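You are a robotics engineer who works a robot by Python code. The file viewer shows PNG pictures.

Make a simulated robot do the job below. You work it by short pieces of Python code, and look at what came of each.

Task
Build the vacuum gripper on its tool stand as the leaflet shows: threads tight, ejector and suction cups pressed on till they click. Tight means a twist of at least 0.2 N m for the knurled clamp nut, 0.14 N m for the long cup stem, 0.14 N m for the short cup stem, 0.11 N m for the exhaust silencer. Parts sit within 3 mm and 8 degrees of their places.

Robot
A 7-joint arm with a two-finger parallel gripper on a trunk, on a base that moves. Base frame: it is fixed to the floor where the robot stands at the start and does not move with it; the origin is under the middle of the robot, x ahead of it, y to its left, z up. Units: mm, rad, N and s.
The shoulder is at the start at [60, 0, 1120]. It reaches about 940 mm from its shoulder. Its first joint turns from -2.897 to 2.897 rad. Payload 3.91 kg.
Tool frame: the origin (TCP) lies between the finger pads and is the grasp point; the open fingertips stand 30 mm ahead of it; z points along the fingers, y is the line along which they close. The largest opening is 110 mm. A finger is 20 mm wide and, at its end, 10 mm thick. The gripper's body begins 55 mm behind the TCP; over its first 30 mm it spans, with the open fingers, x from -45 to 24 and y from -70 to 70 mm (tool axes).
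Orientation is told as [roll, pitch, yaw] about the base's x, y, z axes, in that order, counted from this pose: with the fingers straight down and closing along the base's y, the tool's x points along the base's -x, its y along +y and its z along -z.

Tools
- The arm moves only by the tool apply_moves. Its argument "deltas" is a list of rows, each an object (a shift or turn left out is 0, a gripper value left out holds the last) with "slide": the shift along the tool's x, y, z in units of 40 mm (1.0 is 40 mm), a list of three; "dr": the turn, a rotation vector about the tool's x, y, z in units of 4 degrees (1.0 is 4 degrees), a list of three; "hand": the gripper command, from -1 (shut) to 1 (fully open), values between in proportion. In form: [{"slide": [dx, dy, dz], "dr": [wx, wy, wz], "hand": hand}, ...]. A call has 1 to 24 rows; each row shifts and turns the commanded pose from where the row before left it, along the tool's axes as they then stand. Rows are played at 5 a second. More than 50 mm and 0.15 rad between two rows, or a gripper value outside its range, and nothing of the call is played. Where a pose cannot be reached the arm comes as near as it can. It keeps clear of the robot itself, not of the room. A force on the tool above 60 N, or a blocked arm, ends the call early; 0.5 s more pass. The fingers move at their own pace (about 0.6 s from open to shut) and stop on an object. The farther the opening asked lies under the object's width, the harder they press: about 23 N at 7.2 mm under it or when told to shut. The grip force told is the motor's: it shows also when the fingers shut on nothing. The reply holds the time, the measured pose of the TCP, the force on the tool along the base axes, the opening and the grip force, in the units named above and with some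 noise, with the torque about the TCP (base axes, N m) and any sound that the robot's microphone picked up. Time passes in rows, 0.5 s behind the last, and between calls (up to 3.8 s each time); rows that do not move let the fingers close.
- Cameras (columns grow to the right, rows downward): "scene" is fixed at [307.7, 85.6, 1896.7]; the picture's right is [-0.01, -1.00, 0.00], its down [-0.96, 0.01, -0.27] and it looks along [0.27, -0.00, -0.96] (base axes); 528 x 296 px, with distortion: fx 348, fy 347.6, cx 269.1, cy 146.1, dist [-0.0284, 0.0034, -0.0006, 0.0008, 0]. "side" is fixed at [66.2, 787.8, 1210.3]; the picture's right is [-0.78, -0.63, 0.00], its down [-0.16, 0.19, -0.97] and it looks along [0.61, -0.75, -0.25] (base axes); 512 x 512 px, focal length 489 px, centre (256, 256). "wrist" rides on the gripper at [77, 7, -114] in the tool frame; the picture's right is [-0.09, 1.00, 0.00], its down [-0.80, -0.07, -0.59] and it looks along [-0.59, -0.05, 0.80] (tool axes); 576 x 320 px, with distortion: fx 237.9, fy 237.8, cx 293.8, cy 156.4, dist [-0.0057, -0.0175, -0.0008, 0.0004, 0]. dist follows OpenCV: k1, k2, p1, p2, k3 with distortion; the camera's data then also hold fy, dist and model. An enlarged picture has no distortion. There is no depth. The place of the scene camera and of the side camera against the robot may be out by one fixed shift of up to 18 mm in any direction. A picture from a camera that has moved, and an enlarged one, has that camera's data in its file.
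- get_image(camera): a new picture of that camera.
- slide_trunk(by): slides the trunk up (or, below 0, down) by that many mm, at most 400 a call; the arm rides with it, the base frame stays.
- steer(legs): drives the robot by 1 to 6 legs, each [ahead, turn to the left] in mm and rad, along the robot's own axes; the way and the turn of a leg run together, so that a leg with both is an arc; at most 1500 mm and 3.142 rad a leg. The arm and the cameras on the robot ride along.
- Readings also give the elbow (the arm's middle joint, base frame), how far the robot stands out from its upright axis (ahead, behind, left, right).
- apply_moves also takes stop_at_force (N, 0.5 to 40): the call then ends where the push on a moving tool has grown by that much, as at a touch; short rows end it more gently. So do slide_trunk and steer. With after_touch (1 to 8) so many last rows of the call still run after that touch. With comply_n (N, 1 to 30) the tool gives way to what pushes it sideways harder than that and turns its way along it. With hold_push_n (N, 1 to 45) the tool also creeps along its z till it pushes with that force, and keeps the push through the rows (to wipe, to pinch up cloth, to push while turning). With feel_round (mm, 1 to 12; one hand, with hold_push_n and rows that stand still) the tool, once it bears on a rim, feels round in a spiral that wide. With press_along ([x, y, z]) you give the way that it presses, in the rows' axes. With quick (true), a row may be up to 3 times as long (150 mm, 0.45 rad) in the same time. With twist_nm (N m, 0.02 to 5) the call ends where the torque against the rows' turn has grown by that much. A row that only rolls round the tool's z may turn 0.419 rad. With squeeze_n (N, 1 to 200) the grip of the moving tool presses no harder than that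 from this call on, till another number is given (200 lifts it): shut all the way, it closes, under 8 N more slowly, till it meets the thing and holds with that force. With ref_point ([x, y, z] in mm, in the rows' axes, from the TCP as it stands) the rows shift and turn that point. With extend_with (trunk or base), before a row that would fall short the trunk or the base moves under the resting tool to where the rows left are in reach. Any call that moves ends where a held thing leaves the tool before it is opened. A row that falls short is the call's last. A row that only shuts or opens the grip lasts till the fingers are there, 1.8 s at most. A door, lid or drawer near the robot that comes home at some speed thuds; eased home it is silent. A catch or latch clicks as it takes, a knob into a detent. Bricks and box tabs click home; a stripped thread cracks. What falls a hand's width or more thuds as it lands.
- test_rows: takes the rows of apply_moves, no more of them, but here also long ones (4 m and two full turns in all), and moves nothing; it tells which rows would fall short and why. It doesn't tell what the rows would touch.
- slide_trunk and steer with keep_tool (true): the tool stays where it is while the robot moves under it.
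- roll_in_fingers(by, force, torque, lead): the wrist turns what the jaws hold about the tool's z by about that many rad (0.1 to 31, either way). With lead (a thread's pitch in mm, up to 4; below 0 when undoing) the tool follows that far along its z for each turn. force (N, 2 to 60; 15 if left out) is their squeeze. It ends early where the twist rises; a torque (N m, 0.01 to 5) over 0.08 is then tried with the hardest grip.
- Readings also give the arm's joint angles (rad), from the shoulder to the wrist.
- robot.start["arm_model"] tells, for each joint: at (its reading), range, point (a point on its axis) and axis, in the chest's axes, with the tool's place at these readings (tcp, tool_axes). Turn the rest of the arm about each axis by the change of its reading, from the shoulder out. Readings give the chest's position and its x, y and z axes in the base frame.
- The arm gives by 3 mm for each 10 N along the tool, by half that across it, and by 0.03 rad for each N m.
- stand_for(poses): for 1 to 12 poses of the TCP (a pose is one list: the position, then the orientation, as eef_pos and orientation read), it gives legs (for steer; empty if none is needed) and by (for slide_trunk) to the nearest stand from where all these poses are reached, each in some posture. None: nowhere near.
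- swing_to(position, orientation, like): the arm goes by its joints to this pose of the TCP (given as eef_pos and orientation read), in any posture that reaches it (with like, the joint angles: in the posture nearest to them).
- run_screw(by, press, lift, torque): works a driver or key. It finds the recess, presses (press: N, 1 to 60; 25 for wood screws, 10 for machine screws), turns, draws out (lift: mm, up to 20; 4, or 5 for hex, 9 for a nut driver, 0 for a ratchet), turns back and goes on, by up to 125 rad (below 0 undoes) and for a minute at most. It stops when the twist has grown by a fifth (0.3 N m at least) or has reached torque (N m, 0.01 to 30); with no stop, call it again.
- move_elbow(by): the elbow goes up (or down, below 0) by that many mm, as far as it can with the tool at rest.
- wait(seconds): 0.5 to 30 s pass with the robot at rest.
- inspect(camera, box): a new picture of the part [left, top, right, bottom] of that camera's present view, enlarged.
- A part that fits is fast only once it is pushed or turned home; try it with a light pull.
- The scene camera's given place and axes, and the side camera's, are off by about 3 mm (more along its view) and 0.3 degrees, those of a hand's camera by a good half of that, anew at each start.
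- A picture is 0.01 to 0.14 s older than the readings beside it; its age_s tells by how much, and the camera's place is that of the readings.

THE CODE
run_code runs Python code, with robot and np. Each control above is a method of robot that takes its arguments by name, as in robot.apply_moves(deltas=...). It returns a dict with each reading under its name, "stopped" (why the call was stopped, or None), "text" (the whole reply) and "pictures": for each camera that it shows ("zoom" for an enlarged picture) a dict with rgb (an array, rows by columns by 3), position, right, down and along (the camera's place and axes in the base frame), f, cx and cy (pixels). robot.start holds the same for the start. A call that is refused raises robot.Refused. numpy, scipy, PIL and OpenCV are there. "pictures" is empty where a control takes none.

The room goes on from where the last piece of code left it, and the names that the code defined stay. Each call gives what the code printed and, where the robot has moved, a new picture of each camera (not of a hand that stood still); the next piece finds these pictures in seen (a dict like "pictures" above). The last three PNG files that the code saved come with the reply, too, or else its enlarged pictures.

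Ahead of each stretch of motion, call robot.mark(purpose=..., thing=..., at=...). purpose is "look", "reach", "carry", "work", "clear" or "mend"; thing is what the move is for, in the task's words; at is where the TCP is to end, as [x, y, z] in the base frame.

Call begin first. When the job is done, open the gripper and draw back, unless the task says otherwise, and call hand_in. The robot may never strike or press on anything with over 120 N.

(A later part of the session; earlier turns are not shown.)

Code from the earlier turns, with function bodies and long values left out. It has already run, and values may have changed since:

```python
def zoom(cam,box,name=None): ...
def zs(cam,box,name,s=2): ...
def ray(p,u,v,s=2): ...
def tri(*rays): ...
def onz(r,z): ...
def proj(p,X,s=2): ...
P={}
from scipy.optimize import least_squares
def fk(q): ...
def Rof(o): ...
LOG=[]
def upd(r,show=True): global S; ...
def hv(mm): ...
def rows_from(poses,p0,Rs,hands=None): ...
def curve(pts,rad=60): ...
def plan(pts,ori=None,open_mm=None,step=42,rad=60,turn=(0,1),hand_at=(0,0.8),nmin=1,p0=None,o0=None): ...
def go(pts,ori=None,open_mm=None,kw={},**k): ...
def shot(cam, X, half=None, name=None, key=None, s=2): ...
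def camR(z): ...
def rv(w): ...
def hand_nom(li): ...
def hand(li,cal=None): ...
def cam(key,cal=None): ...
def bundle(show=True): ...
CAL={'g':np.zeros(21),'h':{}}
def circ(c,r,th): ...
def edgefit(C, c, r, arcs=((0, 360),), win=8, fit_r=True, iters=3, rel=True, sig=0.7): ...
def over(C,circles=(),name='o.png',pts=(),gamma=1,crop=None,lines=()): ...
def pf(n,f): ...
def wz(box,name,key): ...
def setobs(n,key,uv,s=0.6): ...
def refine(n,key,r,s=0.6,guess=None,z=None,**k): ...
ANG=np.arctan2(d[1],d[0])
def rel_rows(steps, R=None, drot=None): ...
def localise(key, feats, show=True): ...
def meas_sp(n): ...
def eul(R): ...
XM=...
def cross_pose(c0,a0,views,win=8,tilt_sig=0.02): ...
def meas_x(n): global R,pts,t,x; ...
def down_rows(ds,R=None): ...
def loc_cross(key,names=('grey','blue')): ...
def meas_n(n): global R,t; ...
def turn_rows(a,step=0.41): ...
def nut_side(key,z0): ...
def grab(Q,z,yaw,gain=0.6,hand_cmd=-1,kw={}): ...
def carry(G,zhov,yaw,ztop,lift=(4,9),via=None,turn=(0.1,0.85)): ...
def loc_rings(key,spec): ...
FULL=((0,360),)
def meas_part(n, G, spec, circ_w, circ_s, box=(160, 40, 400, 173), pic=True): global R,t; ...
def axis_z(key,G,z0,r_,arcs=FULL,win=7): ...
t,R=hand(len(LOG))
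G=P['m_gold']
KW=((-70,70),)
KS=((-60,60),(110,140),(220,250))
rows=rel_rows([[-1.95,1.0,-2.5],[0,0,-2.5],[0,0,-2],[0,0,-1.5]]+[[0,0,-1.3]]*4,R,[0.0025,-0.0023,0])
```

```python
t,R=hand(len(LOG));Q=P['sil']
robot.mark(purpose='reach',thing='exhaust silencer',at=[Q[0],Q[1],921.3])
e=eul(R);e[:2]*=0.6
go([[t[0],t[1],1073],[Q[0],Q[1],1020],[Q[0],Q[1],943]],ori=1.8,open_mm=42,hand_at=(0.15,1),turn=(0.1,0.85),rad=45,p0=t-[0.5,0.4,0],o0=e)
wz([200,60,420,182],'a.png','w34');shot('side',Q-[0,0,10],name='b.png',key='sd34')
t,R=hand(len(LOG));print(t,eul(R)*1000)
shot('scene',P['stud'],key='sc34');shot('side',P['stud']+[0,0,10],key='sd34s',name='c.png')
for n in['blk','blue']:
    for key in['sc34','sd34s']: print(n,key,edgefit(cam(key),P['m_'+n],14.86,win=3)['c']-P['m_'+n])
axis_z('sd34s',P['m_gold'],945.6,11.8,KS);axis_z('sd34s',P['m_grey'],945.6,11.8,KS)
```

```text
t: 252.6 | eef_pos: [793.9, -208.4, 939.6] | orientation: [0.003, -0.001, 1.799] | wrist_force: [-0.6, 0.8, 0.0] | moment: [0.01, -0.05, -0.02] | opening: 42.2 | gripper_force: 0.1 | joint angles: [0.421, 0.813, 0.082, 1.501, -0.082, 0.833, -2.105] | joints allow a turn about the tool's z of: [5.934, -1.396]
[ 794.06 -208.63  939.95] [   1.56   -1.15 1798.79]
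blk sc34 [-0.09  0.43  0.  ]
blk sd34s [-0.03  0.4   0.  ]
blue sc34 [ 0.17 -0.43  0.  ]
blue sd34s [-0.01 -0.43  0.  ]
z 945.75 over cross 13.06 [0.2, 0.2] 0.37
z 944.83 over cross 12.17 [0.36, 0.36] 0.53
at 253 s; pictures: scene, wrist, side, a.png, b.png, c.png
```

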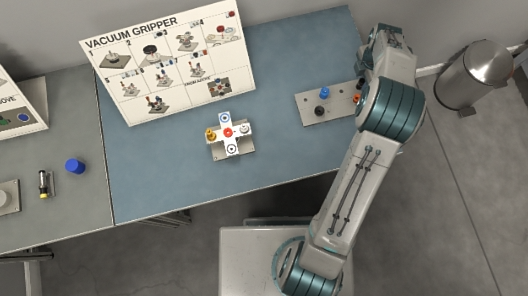

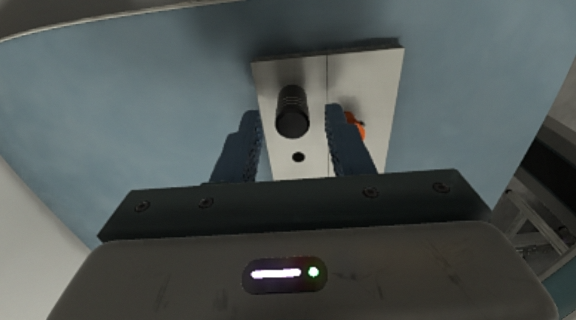

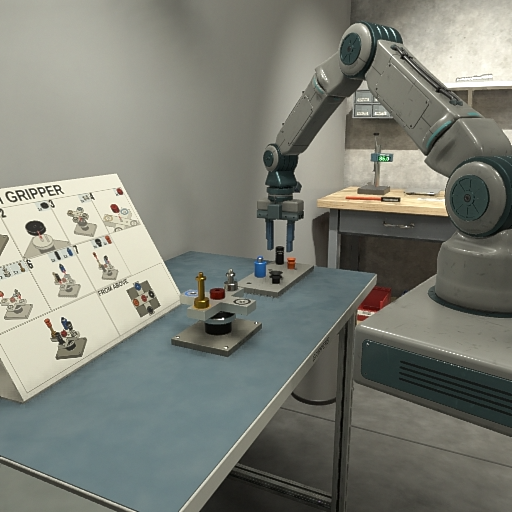

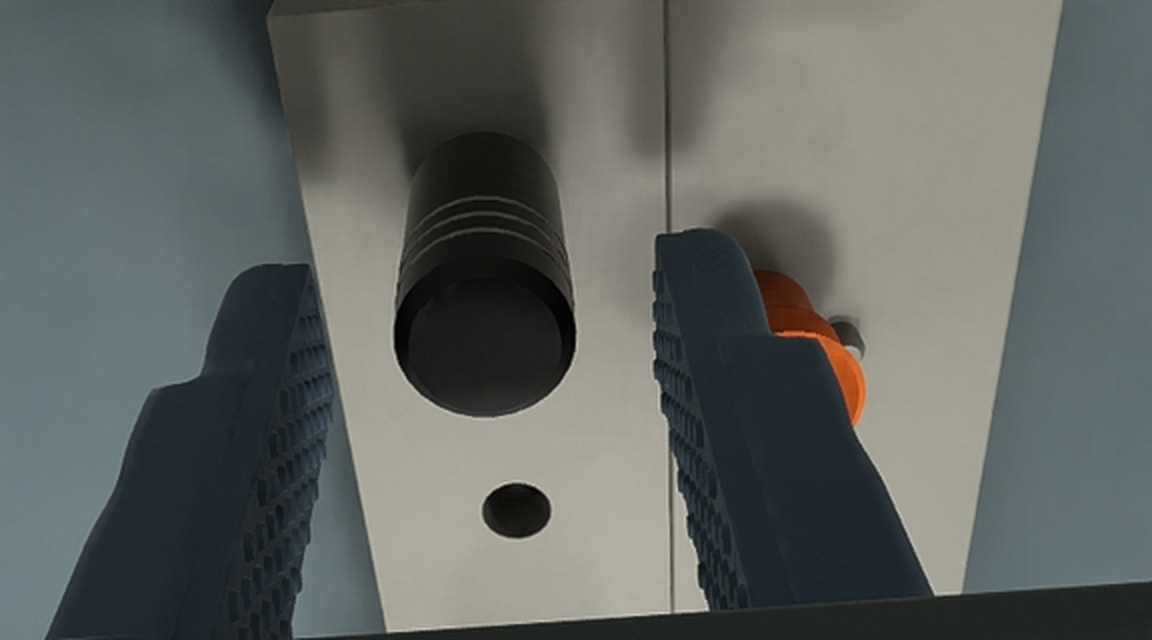

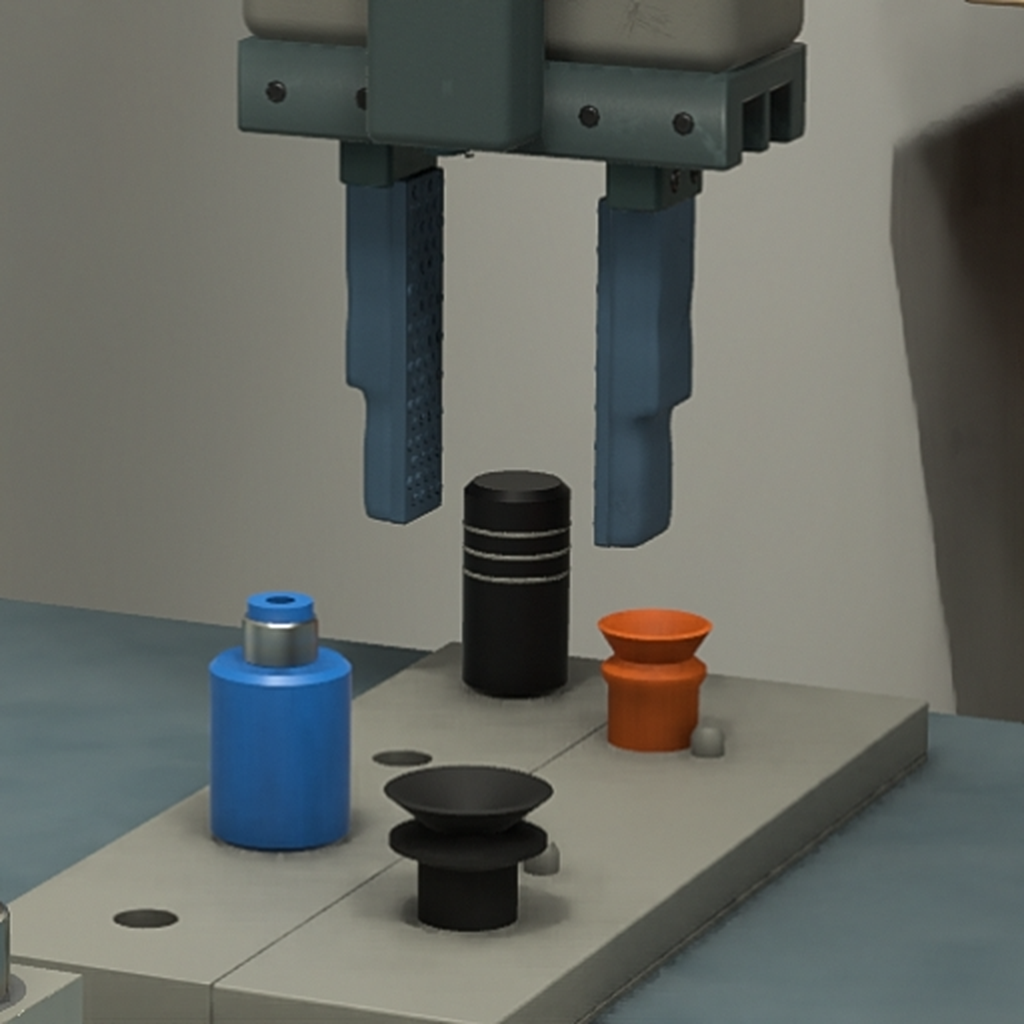

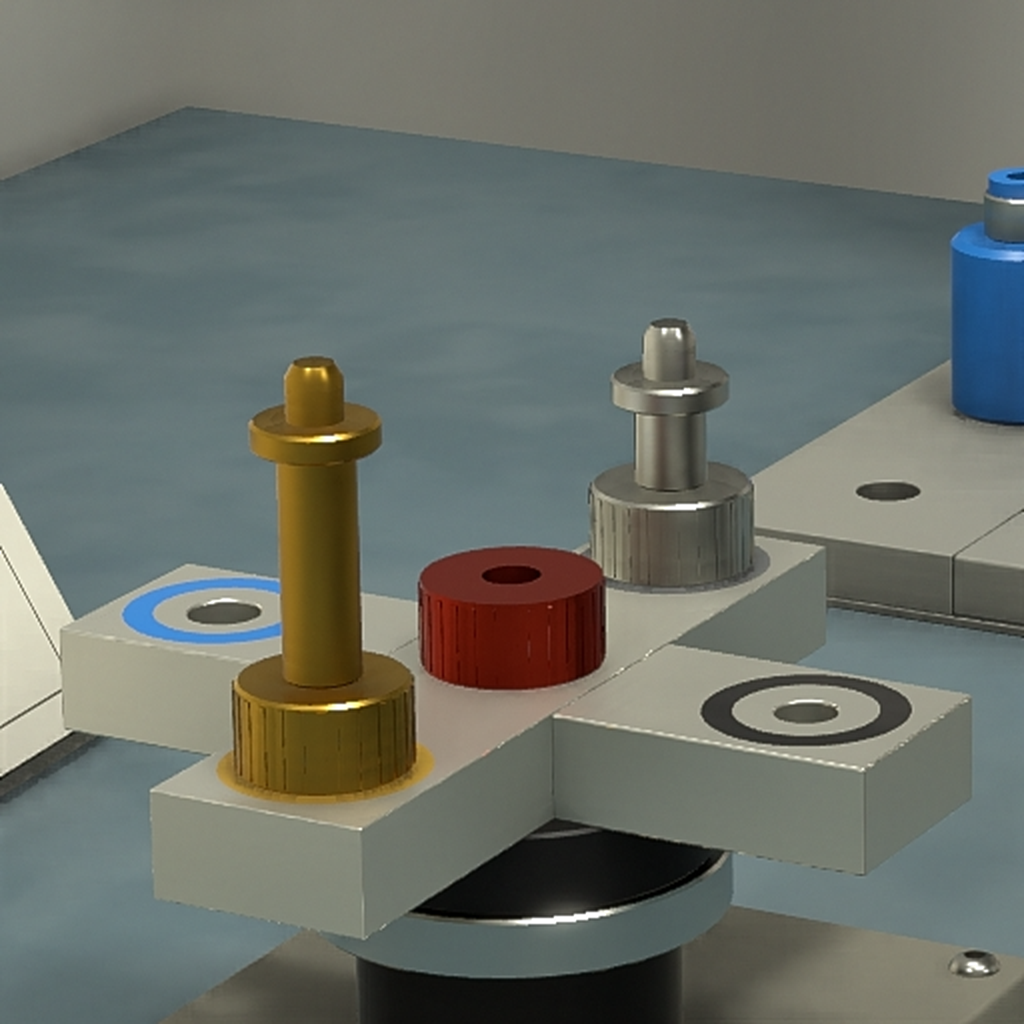

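```python
ZC=932.67
def update_cross(views):
    ms=[]
    for key,n,arcs in views:
        C=cam(key);f=edgefit(C,P['m_'+n],14.86,arcs=arcs,win=5,fit_r=False);ms.append((C,XM['x_'+n][0],f['uv']))
    T=lambda x,m:np.r_[x[:2],ZC]+rv([0,0,x[2]])@np.array(m,float)
    s=least_squares(lambda x:np.concatenate([proj(C,T(x,m))-uv for C,m,uv in ms]),[625.9,203.4,ANG]);print('cross',s.x[:2],np.degrees(s.x[2]),s.fun)
    for n in['grey','gold','blk','blue']: P['m_'+n]=T(s.x,XM['x_'+n][0])
update_cross([(k,n,FULL) for k in['sc34','sd34s'] for n in['blk','blue']])
a=edgefit(cam('scT'),Q-[0,0,1.5],11.2,arcs=((90,270),),win=5,fit_r=False);b=edgefit(cam('sd34'),Q,9.5,arcs=((110,250),),win=5,fit_r=False)
o,d=ray(cam('scT'),*a['uv']);X,e=tri((o+[0,0,1.5],d),ray(cam('sd34'),*b['uv']));print(X,e)
C=cam('w34');f=edgefit(C,onz(ray(C,485,350),Q[2]),9.5,win=4);pf('top',f)
h=edgefit(C,onz(ray(C,517,511),873),5.5,win=4);pf('tray hole',h);hs=edgefit(cam('sd34'),onz(ray(cam('sd34'),402,758),873),5.5,win=4);pf('tray hole side',hs)
g=edgefit(C,np.r_[f['c'][:2],874.5],11.2,arcs=((-60,60),),win=8,fit_r=False);pf('foot',g)
print(R.T@(f['c']-t),R.T@(g['c']-t))
D=cam('sd34')
for c in[(-10,-21.6,30),(10,-21.6,30),(-10,21.6,30)]:print(proj(D,t+R@np.array(c)))
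```

```text
cross [625.9  203.41] -77.27221011928609 [ 0.1  -0.2   0.01  0.29 -0.07  0.16 -0.   -0.11]
[ 794.52 -209.07  919.17] [0.09, 0.09]
top [ 794.6  -209.51  919.3 ] r 9.48 uv [485.01 347.74] med 0.24 97
tray hole [ 780.51 -151.02  873.  ] r 6.21 uv [516.67 511.45] med 0.04 120
tray hole side [ 780.85 -151.06  873.  ] r 5.99 uv [402.41 758.66] med 0.26 120
foot [ 794.56 -209.51  874.5 ] r 11.20 uv [484.64 203.62] med 0.22 39
[ 1.   -0.36 20.65] [ 1.04 -0.39 65.45]
[406.94 523.33]
[444.85 503.41]
[593.36 544.55]
at 253 s; pictures: none, as the robot has not moved
```

```python
grab(f['c'],921.3,1.8,gain=0.5)
wz([200,60,420,182],'a.png','w35');shot('side',Q-[0,0,10],name='b.png',key='sd35')
t,R=hand(len(LOG));print(t,eul(R)*1000)
C=cam('w35');f=edgefit(C,np.r_[t[:2],Q[2]],9.5,arcs=((120,240),),win=12,fit_r=False);pf('top',f);print(R.T@(f['c']-t))
```

```text
t: 254.0 | eef_pos: [794.8, -208.7, 921.1] | orientation: [0.004, -0.001, 1.799] | wrist_force: [-0.3, 0.5, -0.3] | moment: [0.01, 0.0, -0.01] | opening: 21.9 | gripper_force: 23.2 | joint angles: [0.421, 0.845, 0.082, 1.501, -0.087, 0.801, -2.101] | joints allow a turn about the tool's z of: [5.934, -1.396]
[ 794.84 -208.98  921.94] [   3.89   -1.15 1798.98]
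top [ 794.71 -208.93  919.3 ] r 9.50 uv [490.   434.34] med 0.87 36
[-0.07  0.11  2.64]
at 254 s; pictures: scene, wrist, side, a.png, b.png
```

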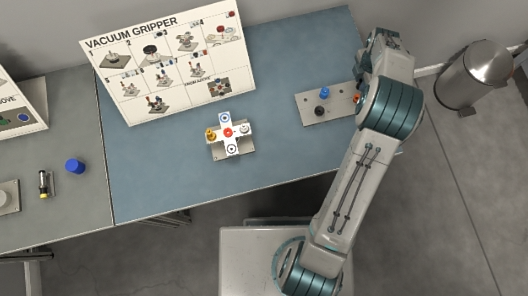

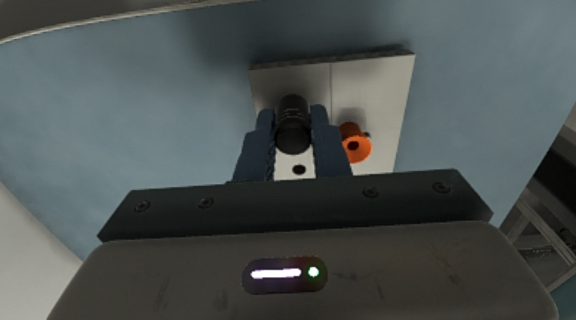

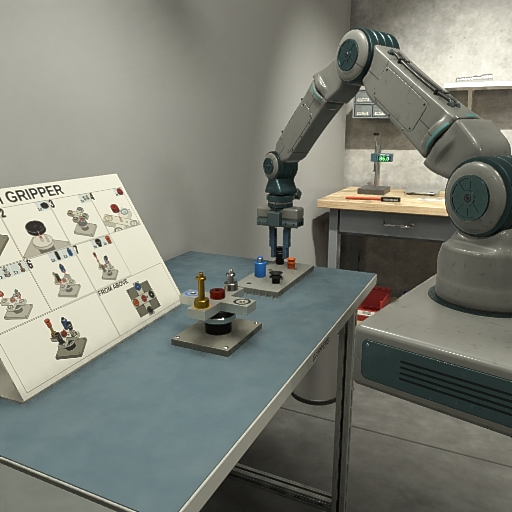

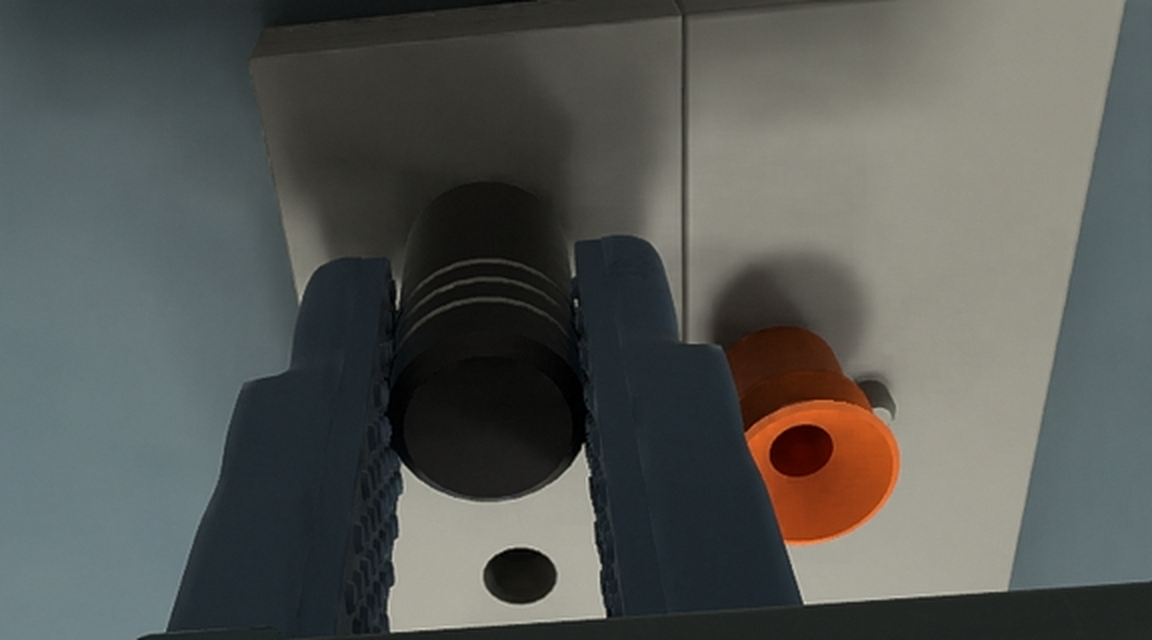

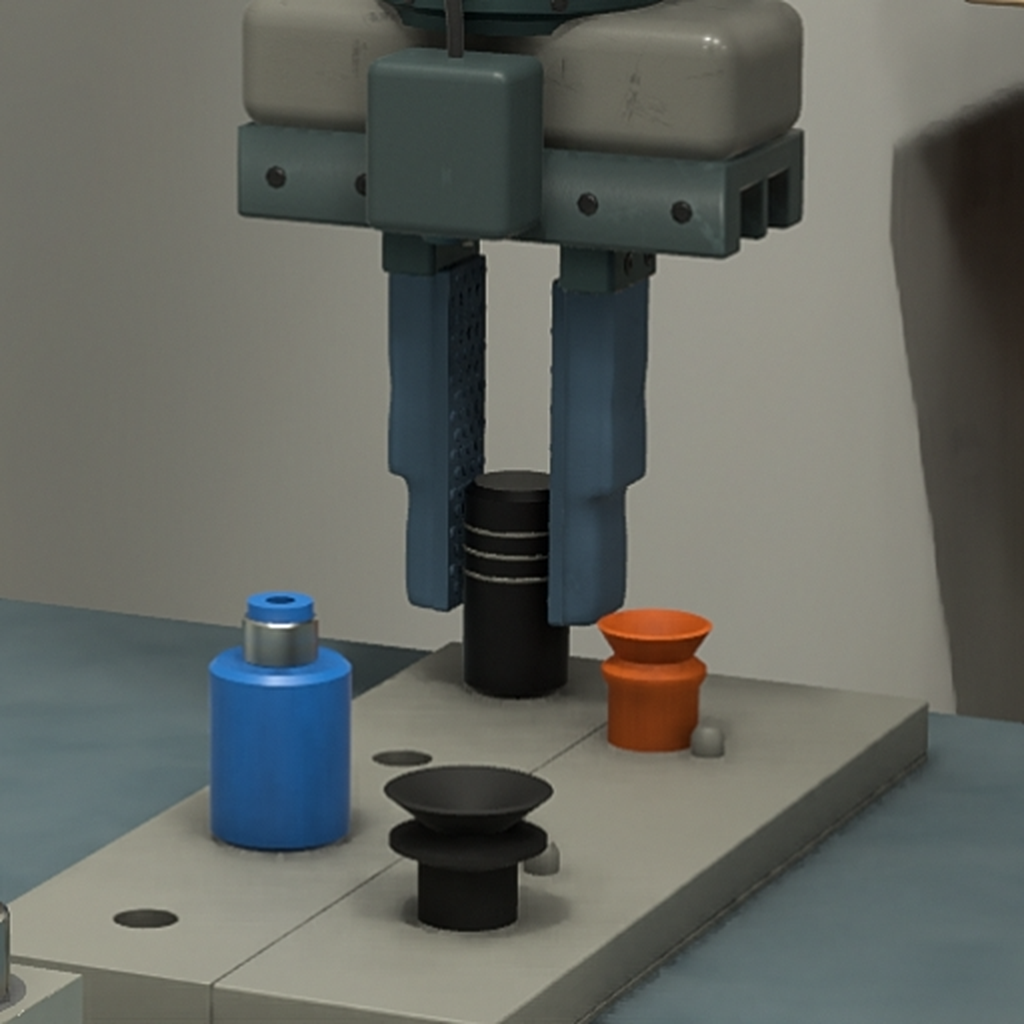

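```python
G=P['m_blk'];robot.mark(purpose='carry',thing='exhaust silencer',at=[G[0],G[1],986])
carry(G,995,2.35,1045)
wz([170,20,440,170],'a.png','w36');shot('side',G+[0,0,20],name='b.png',key='sd36')
t,R=hand(len(LOG));print(t,eul(R)*1000,G)
```

```text
t: 258.6 | eef_pos: [577.5, 192.2, 994.3] | orientation: [0.001, 0.002, 2.352] | wrist_force: [-0.6, -0.2, -0.5] | moment: [0.01, 0.0, 0.0] | opening: 21.9 | gripper_force: 23.3 | joint angles: [-0.185, 0.339, 0.386, 2.234, -0.227, 0.602, -1.609] | joints allow a turn about the tool's z of: [5.934, -2.269]
[577.23 191.76 994.36] [   0.14    2.19 2349.83] [578.15 192.62 932.67]
at 259 s; pictures: scene, wrist, side, a.png, b.png
```

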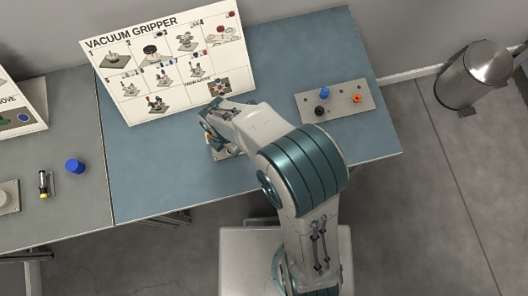

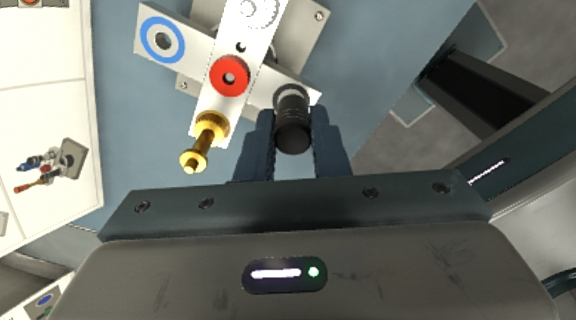

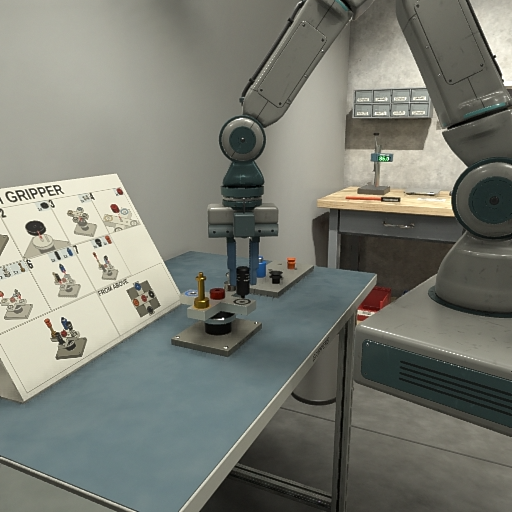

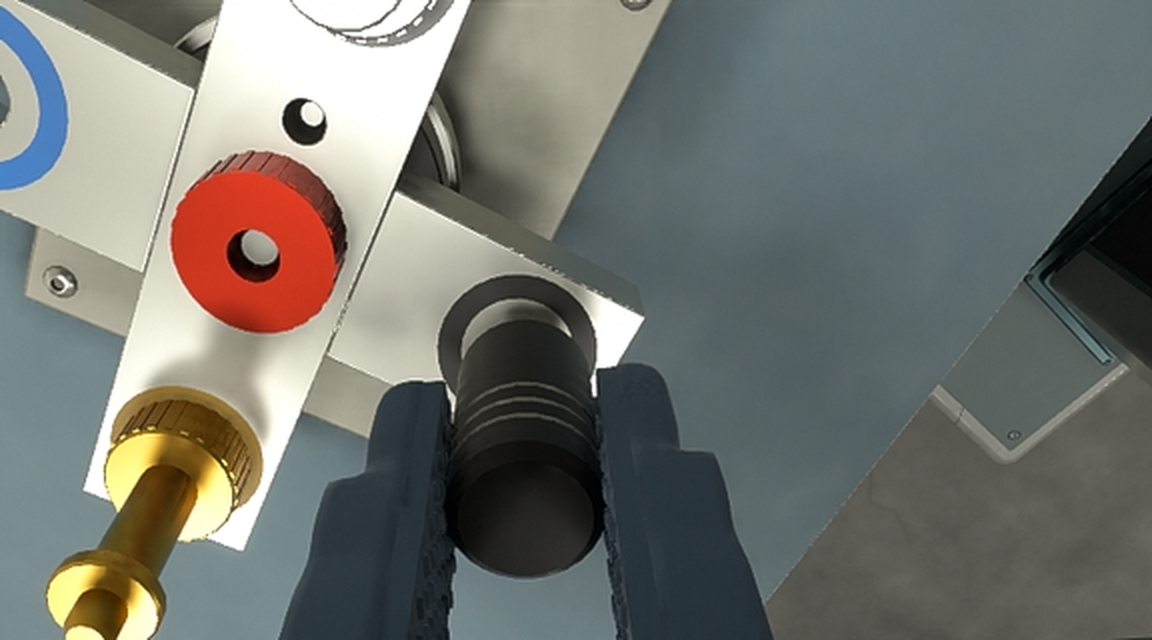

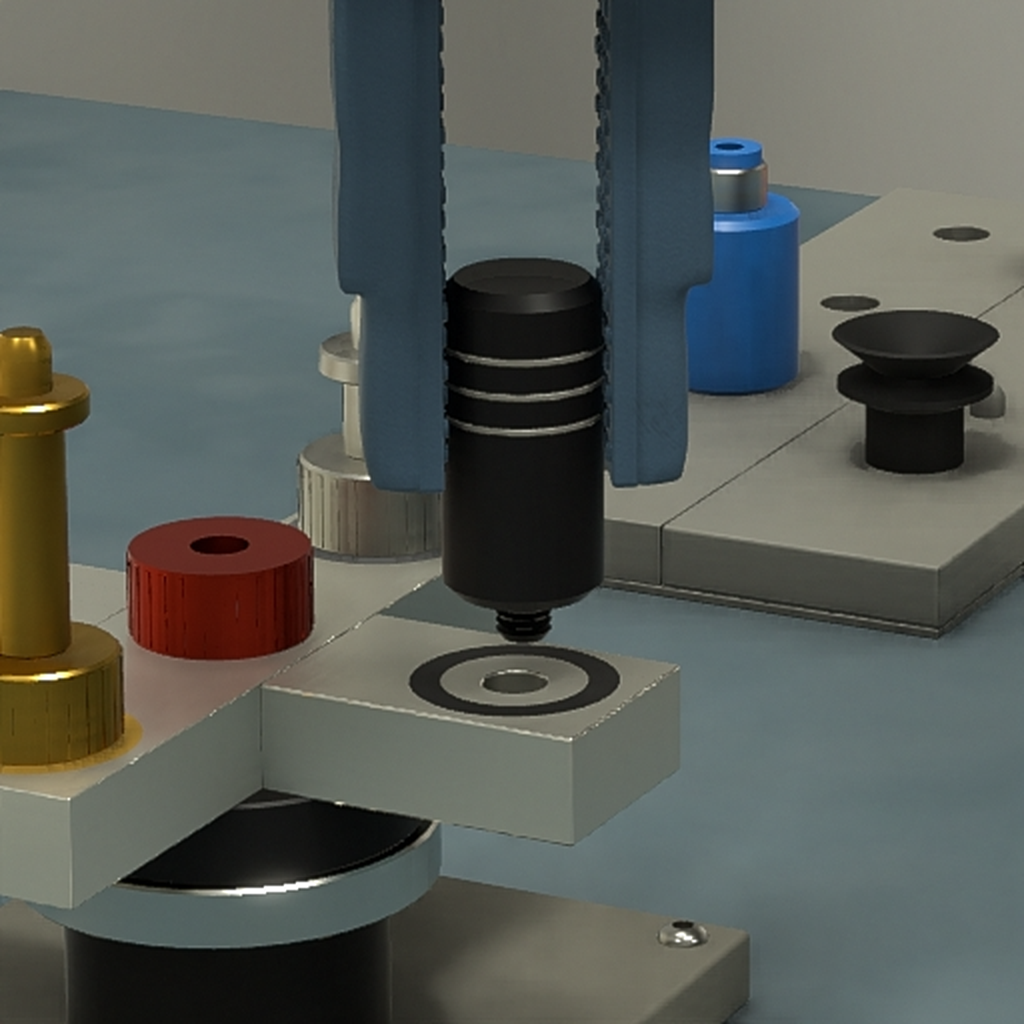

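```python
SPEC=[('blue',FULL),('blk',((-95,95),))]
X2=meas_part(36,G,SPEC,(46.8,11.2,((-60,60),)),(46.8,11.2,((-85,-40),(40,85))),box=(120,10,400,166),pic=False)
X=meas_part(36,G,SPEC,(2.4,9.5,((-110,110),)),(2.4,9.5,((-60,60),(120,240))),box=(120,10,400,166))
axis_z('sd36',X,X[2]-53.5,2.6,((-70,70),))
```

```text
hand corr [-0.04 -0.25 -0.16 -0.03 -0.01  0.07] [-0.    0.07  0.08 -0.23]
hand [577.19 191.51 994.2 ] [   0.15    2.22 2349.9 ] in hand [ 0.92 -0.02 46.55] off [-0.23 -1.83 14.98] [0.07, 0.07] 0.19815784118146032 0.249822019693276
hand corr [-0.03 -0.25 -0.17 -0.03 -0.02  0.08] [-0.01  0.09  0.09 -0.27]
hand [577.2  191.51 994.19] [   0.15    2.22 2349.92] in hand [0.66 0.01 2.32] off [-0.5 -1.6 59.2] [0.04, 0.04] 0.2339446075171993 0.23004070615723768
z 938.9 over cross -52.98 [0.0, 0.0] 0.3
at 259 s; pictures: a.png, b.png
```

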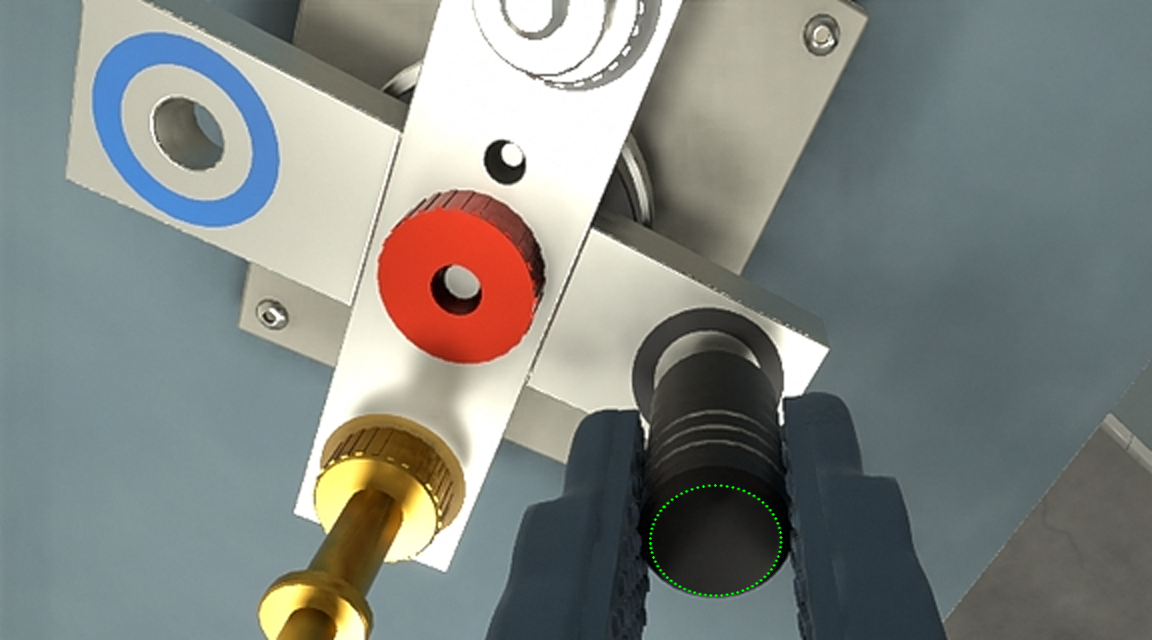

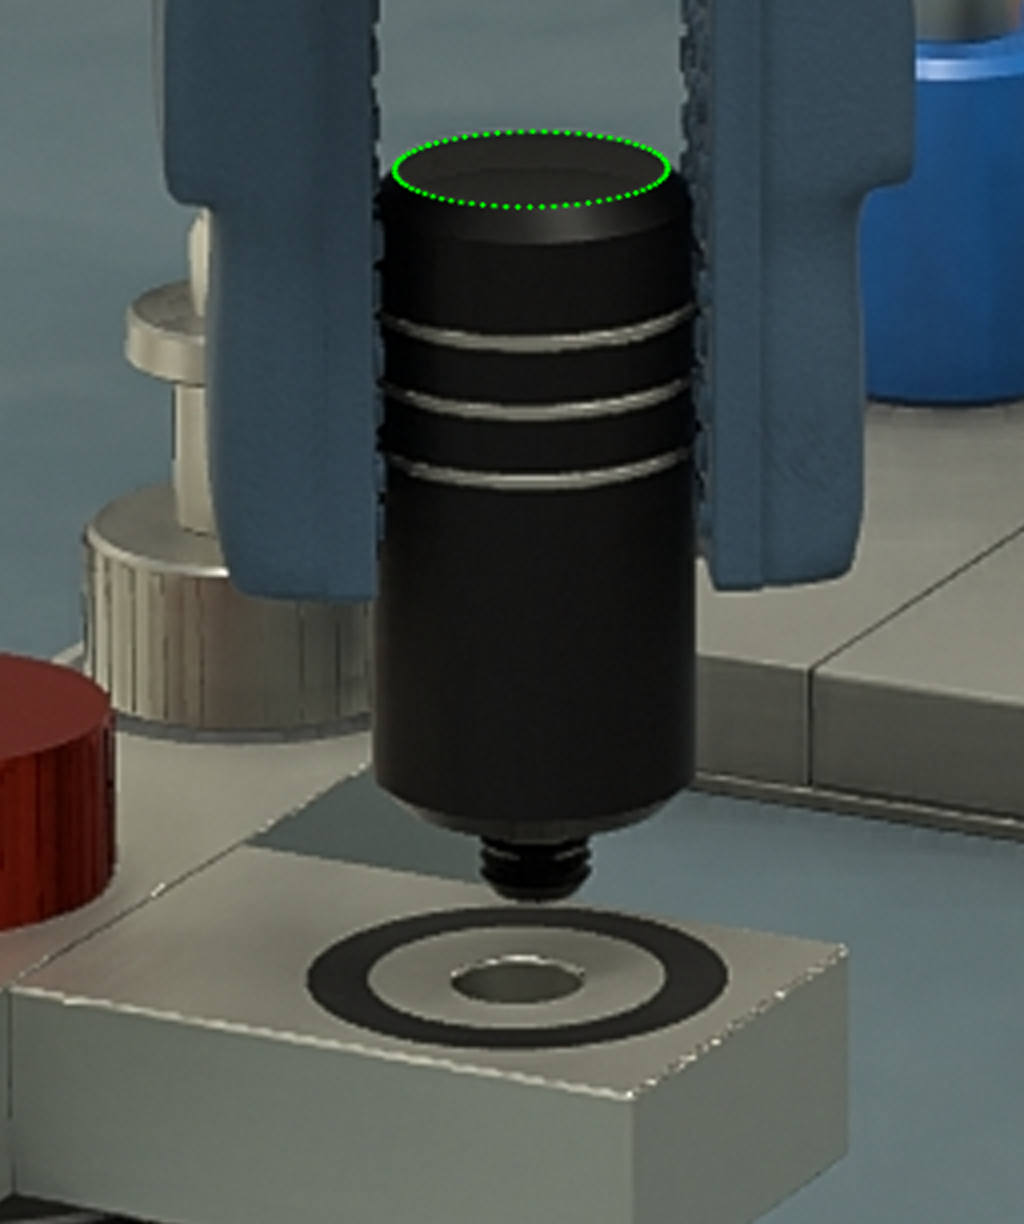

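```python
rows=rel_rows([[0.2,1.2,-2.2],[0,0,-2.3],[0,0,-2]]+[[0,0,-1.4]]*4,R)
r=upd(robot.apply_moves(deltas=rows,stop_at_force=5))
X=meas_part(37,G,[('blue',FULL),('blk',((-70,70),))],(2.4,9.5,((-110,110),)),(2.4,9.5,((-60,60),(120,240))),box=(110,10,390,166))
```

```text
t: 260.6 | eef_pos: [577.8, 193.1, 985.4] | orientation: [0.001, 0.002, 2.352] | wrist_force: [0.7, 0.1, 1.5] | moment: [0.01, -0.01, -0.01] | opening: 21.9 | gripper_force: 22.8 | joint angles: [-0.199, 0.363, 0.375, 2.236, -0.244, 0.579, -1.592] | joints allow a turn about the tool's z of: [5.934, -2.269] | stopped in row 7: the force on the tool changed by as much as was asked; the commanded pose now lies on the row's line, as far along as the tool got
STOPPED stopped in row 7: the force on the tool changed by as much as was asked; the commanded pose now lies on the row's line, as far along as the tool got
hand corr [-0.69  0.49 -0.18  0.05  0.09  0.14] [ 0.1   0.16 -0.12 -0.09]
hand [577.6  193.16 984.85] [  -0.14    2.44 2350.74] in hand [ 0.66 -0.02  2.55] off [-0.07  0.07 49.64] [0.01, 0.01] 0.2481922047017199 0.26767189663479596
at 261 s; pictures: scene, wrist, side, a.png, b.png
```

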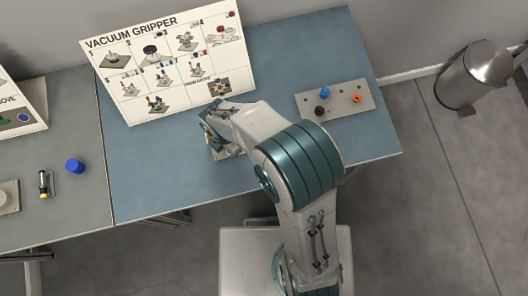

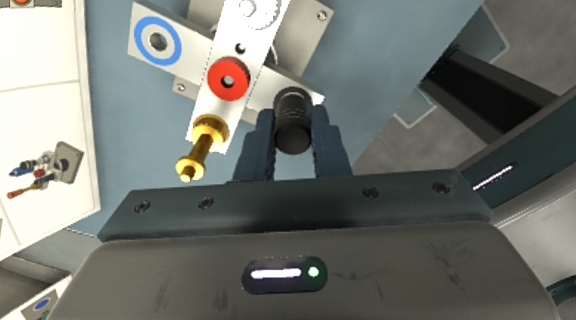

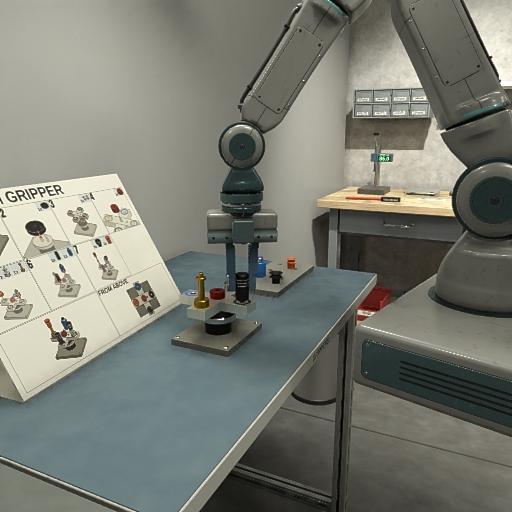

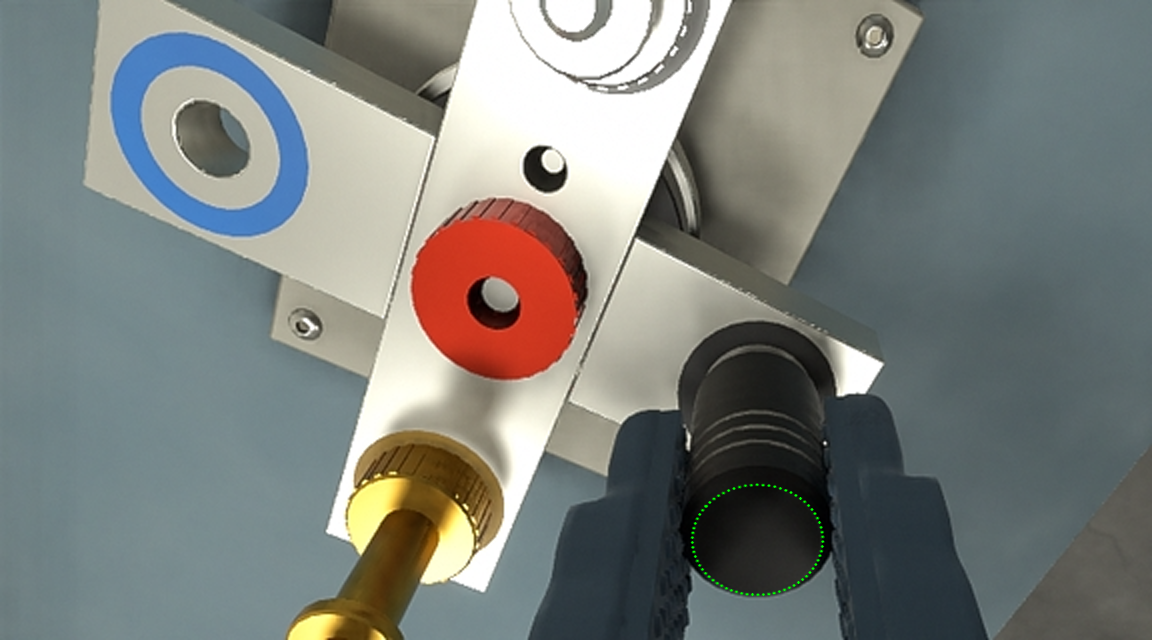

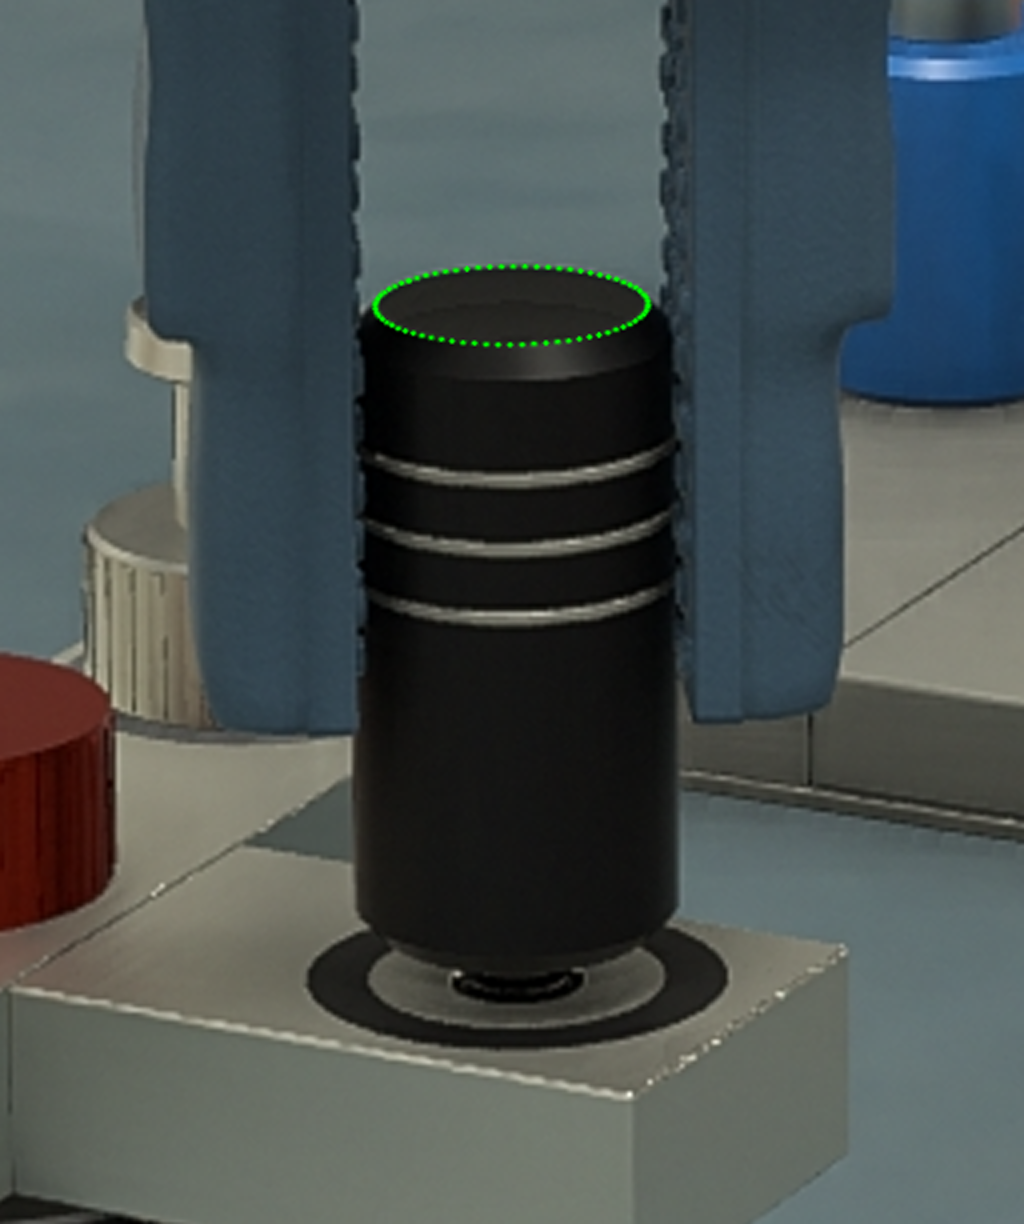

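```python
robot.mark(purpose='work',thing='exhaust silencer',at=[G[0],G[1],981])
r=upd(robot.apply_moves(deltas=[{}]+turn_rows(3.28),hold_push_n=5,twist_nm=0.11,ref_point=[0.35,0,0]))
shot('side',G+[0,0,20],name='b.png',key='sd38');TOPA=((-60,60),(120,240))
axis_z('sd38',G,981.7,9.5,TOPA)
```

```text
t: 263.1 | eef_pos: [578.9, 192.9, 984.1] | orientation: [0.0, -0.001, -0.924] | wrist_force: [2.6, -0.6, 4.5] | moment: [-0.01, -0.01, -0.01] | opening: 21.9 | gripper_force: 23.6 | joint angles: [-0.853, 0.365, -0.375, 2.236, 0.239, 0.578, 1.223] | joints allow a turn about the tool's z of: [2.618, -5.585]
z 981.64 over cross 48.97 [0.03, 0.03] 0.25
at 263 s; pictures: scene, wrist, side, b.png
```

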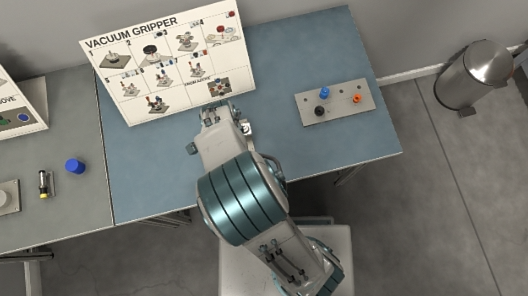

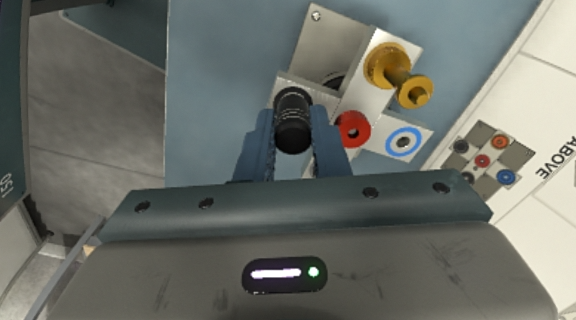

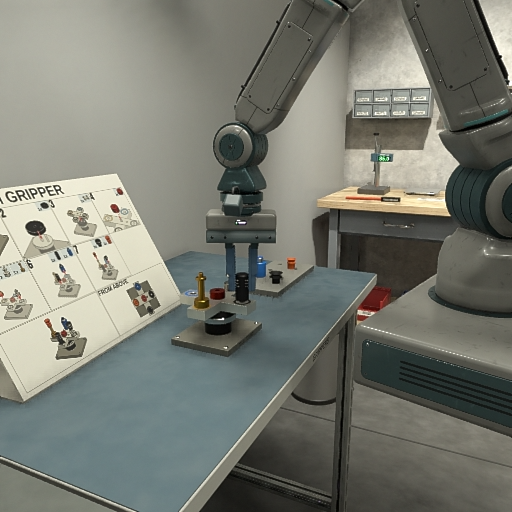

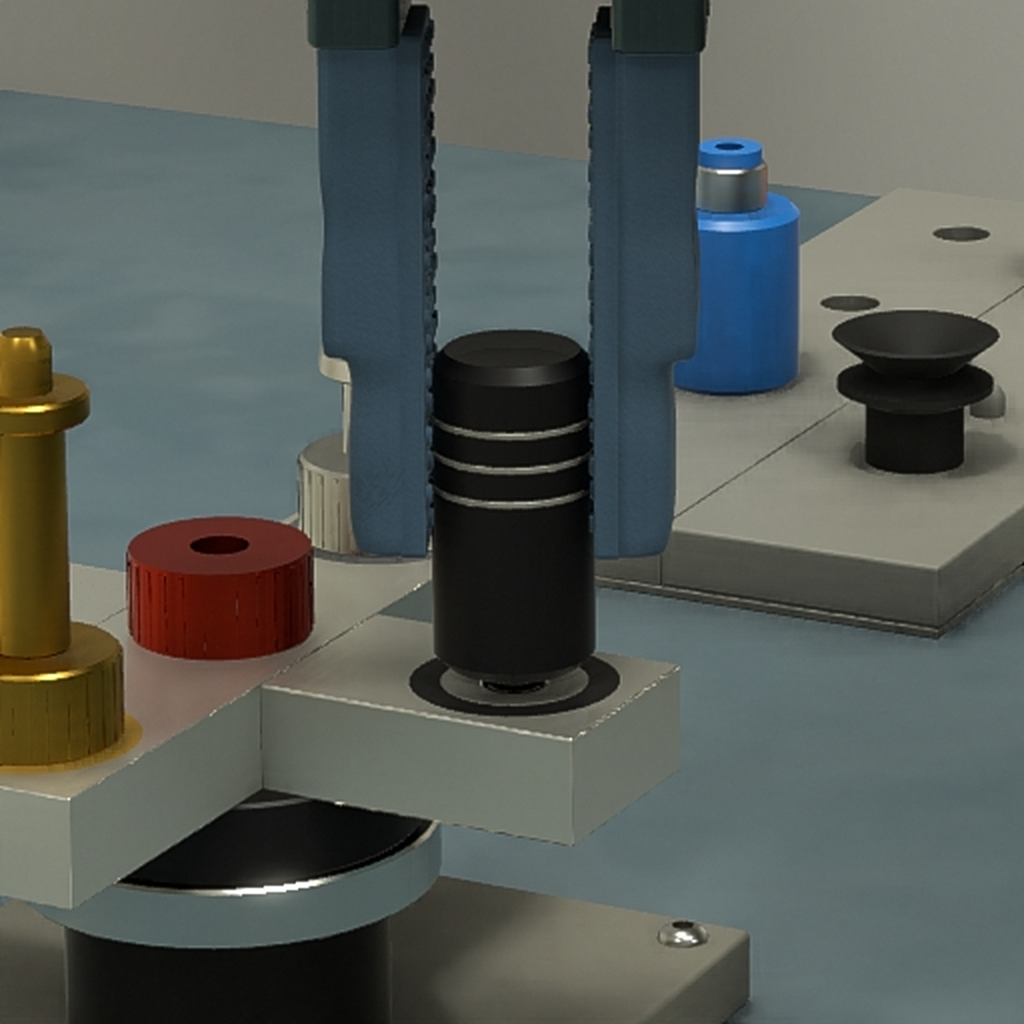

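```python
r=upd(robot.roll_in_fingers(by=22,force=15,torque=0.165,lead=1.25))
wz([140,0,440,167],'a.png','w39');shot('side',G+[0,0,20],name='b.png',key='sd39');print(hand(len(LOG))[0])
```

```text
t: 304.9 | eef_pos: [578.4, 193.5, 981.2] | orientation: [-0.002, -0.021, 0.277] | wrist_force: [0.0, 0.0, 0.1] | mean force: [-0.4, -0.03, 0.31] | moment: [0.02, -0.03, -0.01] | opening: 35.0 | gripper_force: 0.1 | joint angles: [-0.628, 0.346, -0.112, 2.248, 0.063, 0.531, 0.194] | fingers rolled: 15.516 | strokes: 8 | stopped: the twist at the wrist rose to the torque asked for
STOPPED the twist at the wrist rose to the torque asked for
[578.54 193.22 980.8 ]
at 305 s; pictures: scene, wrist, side, a.png, b.png
```

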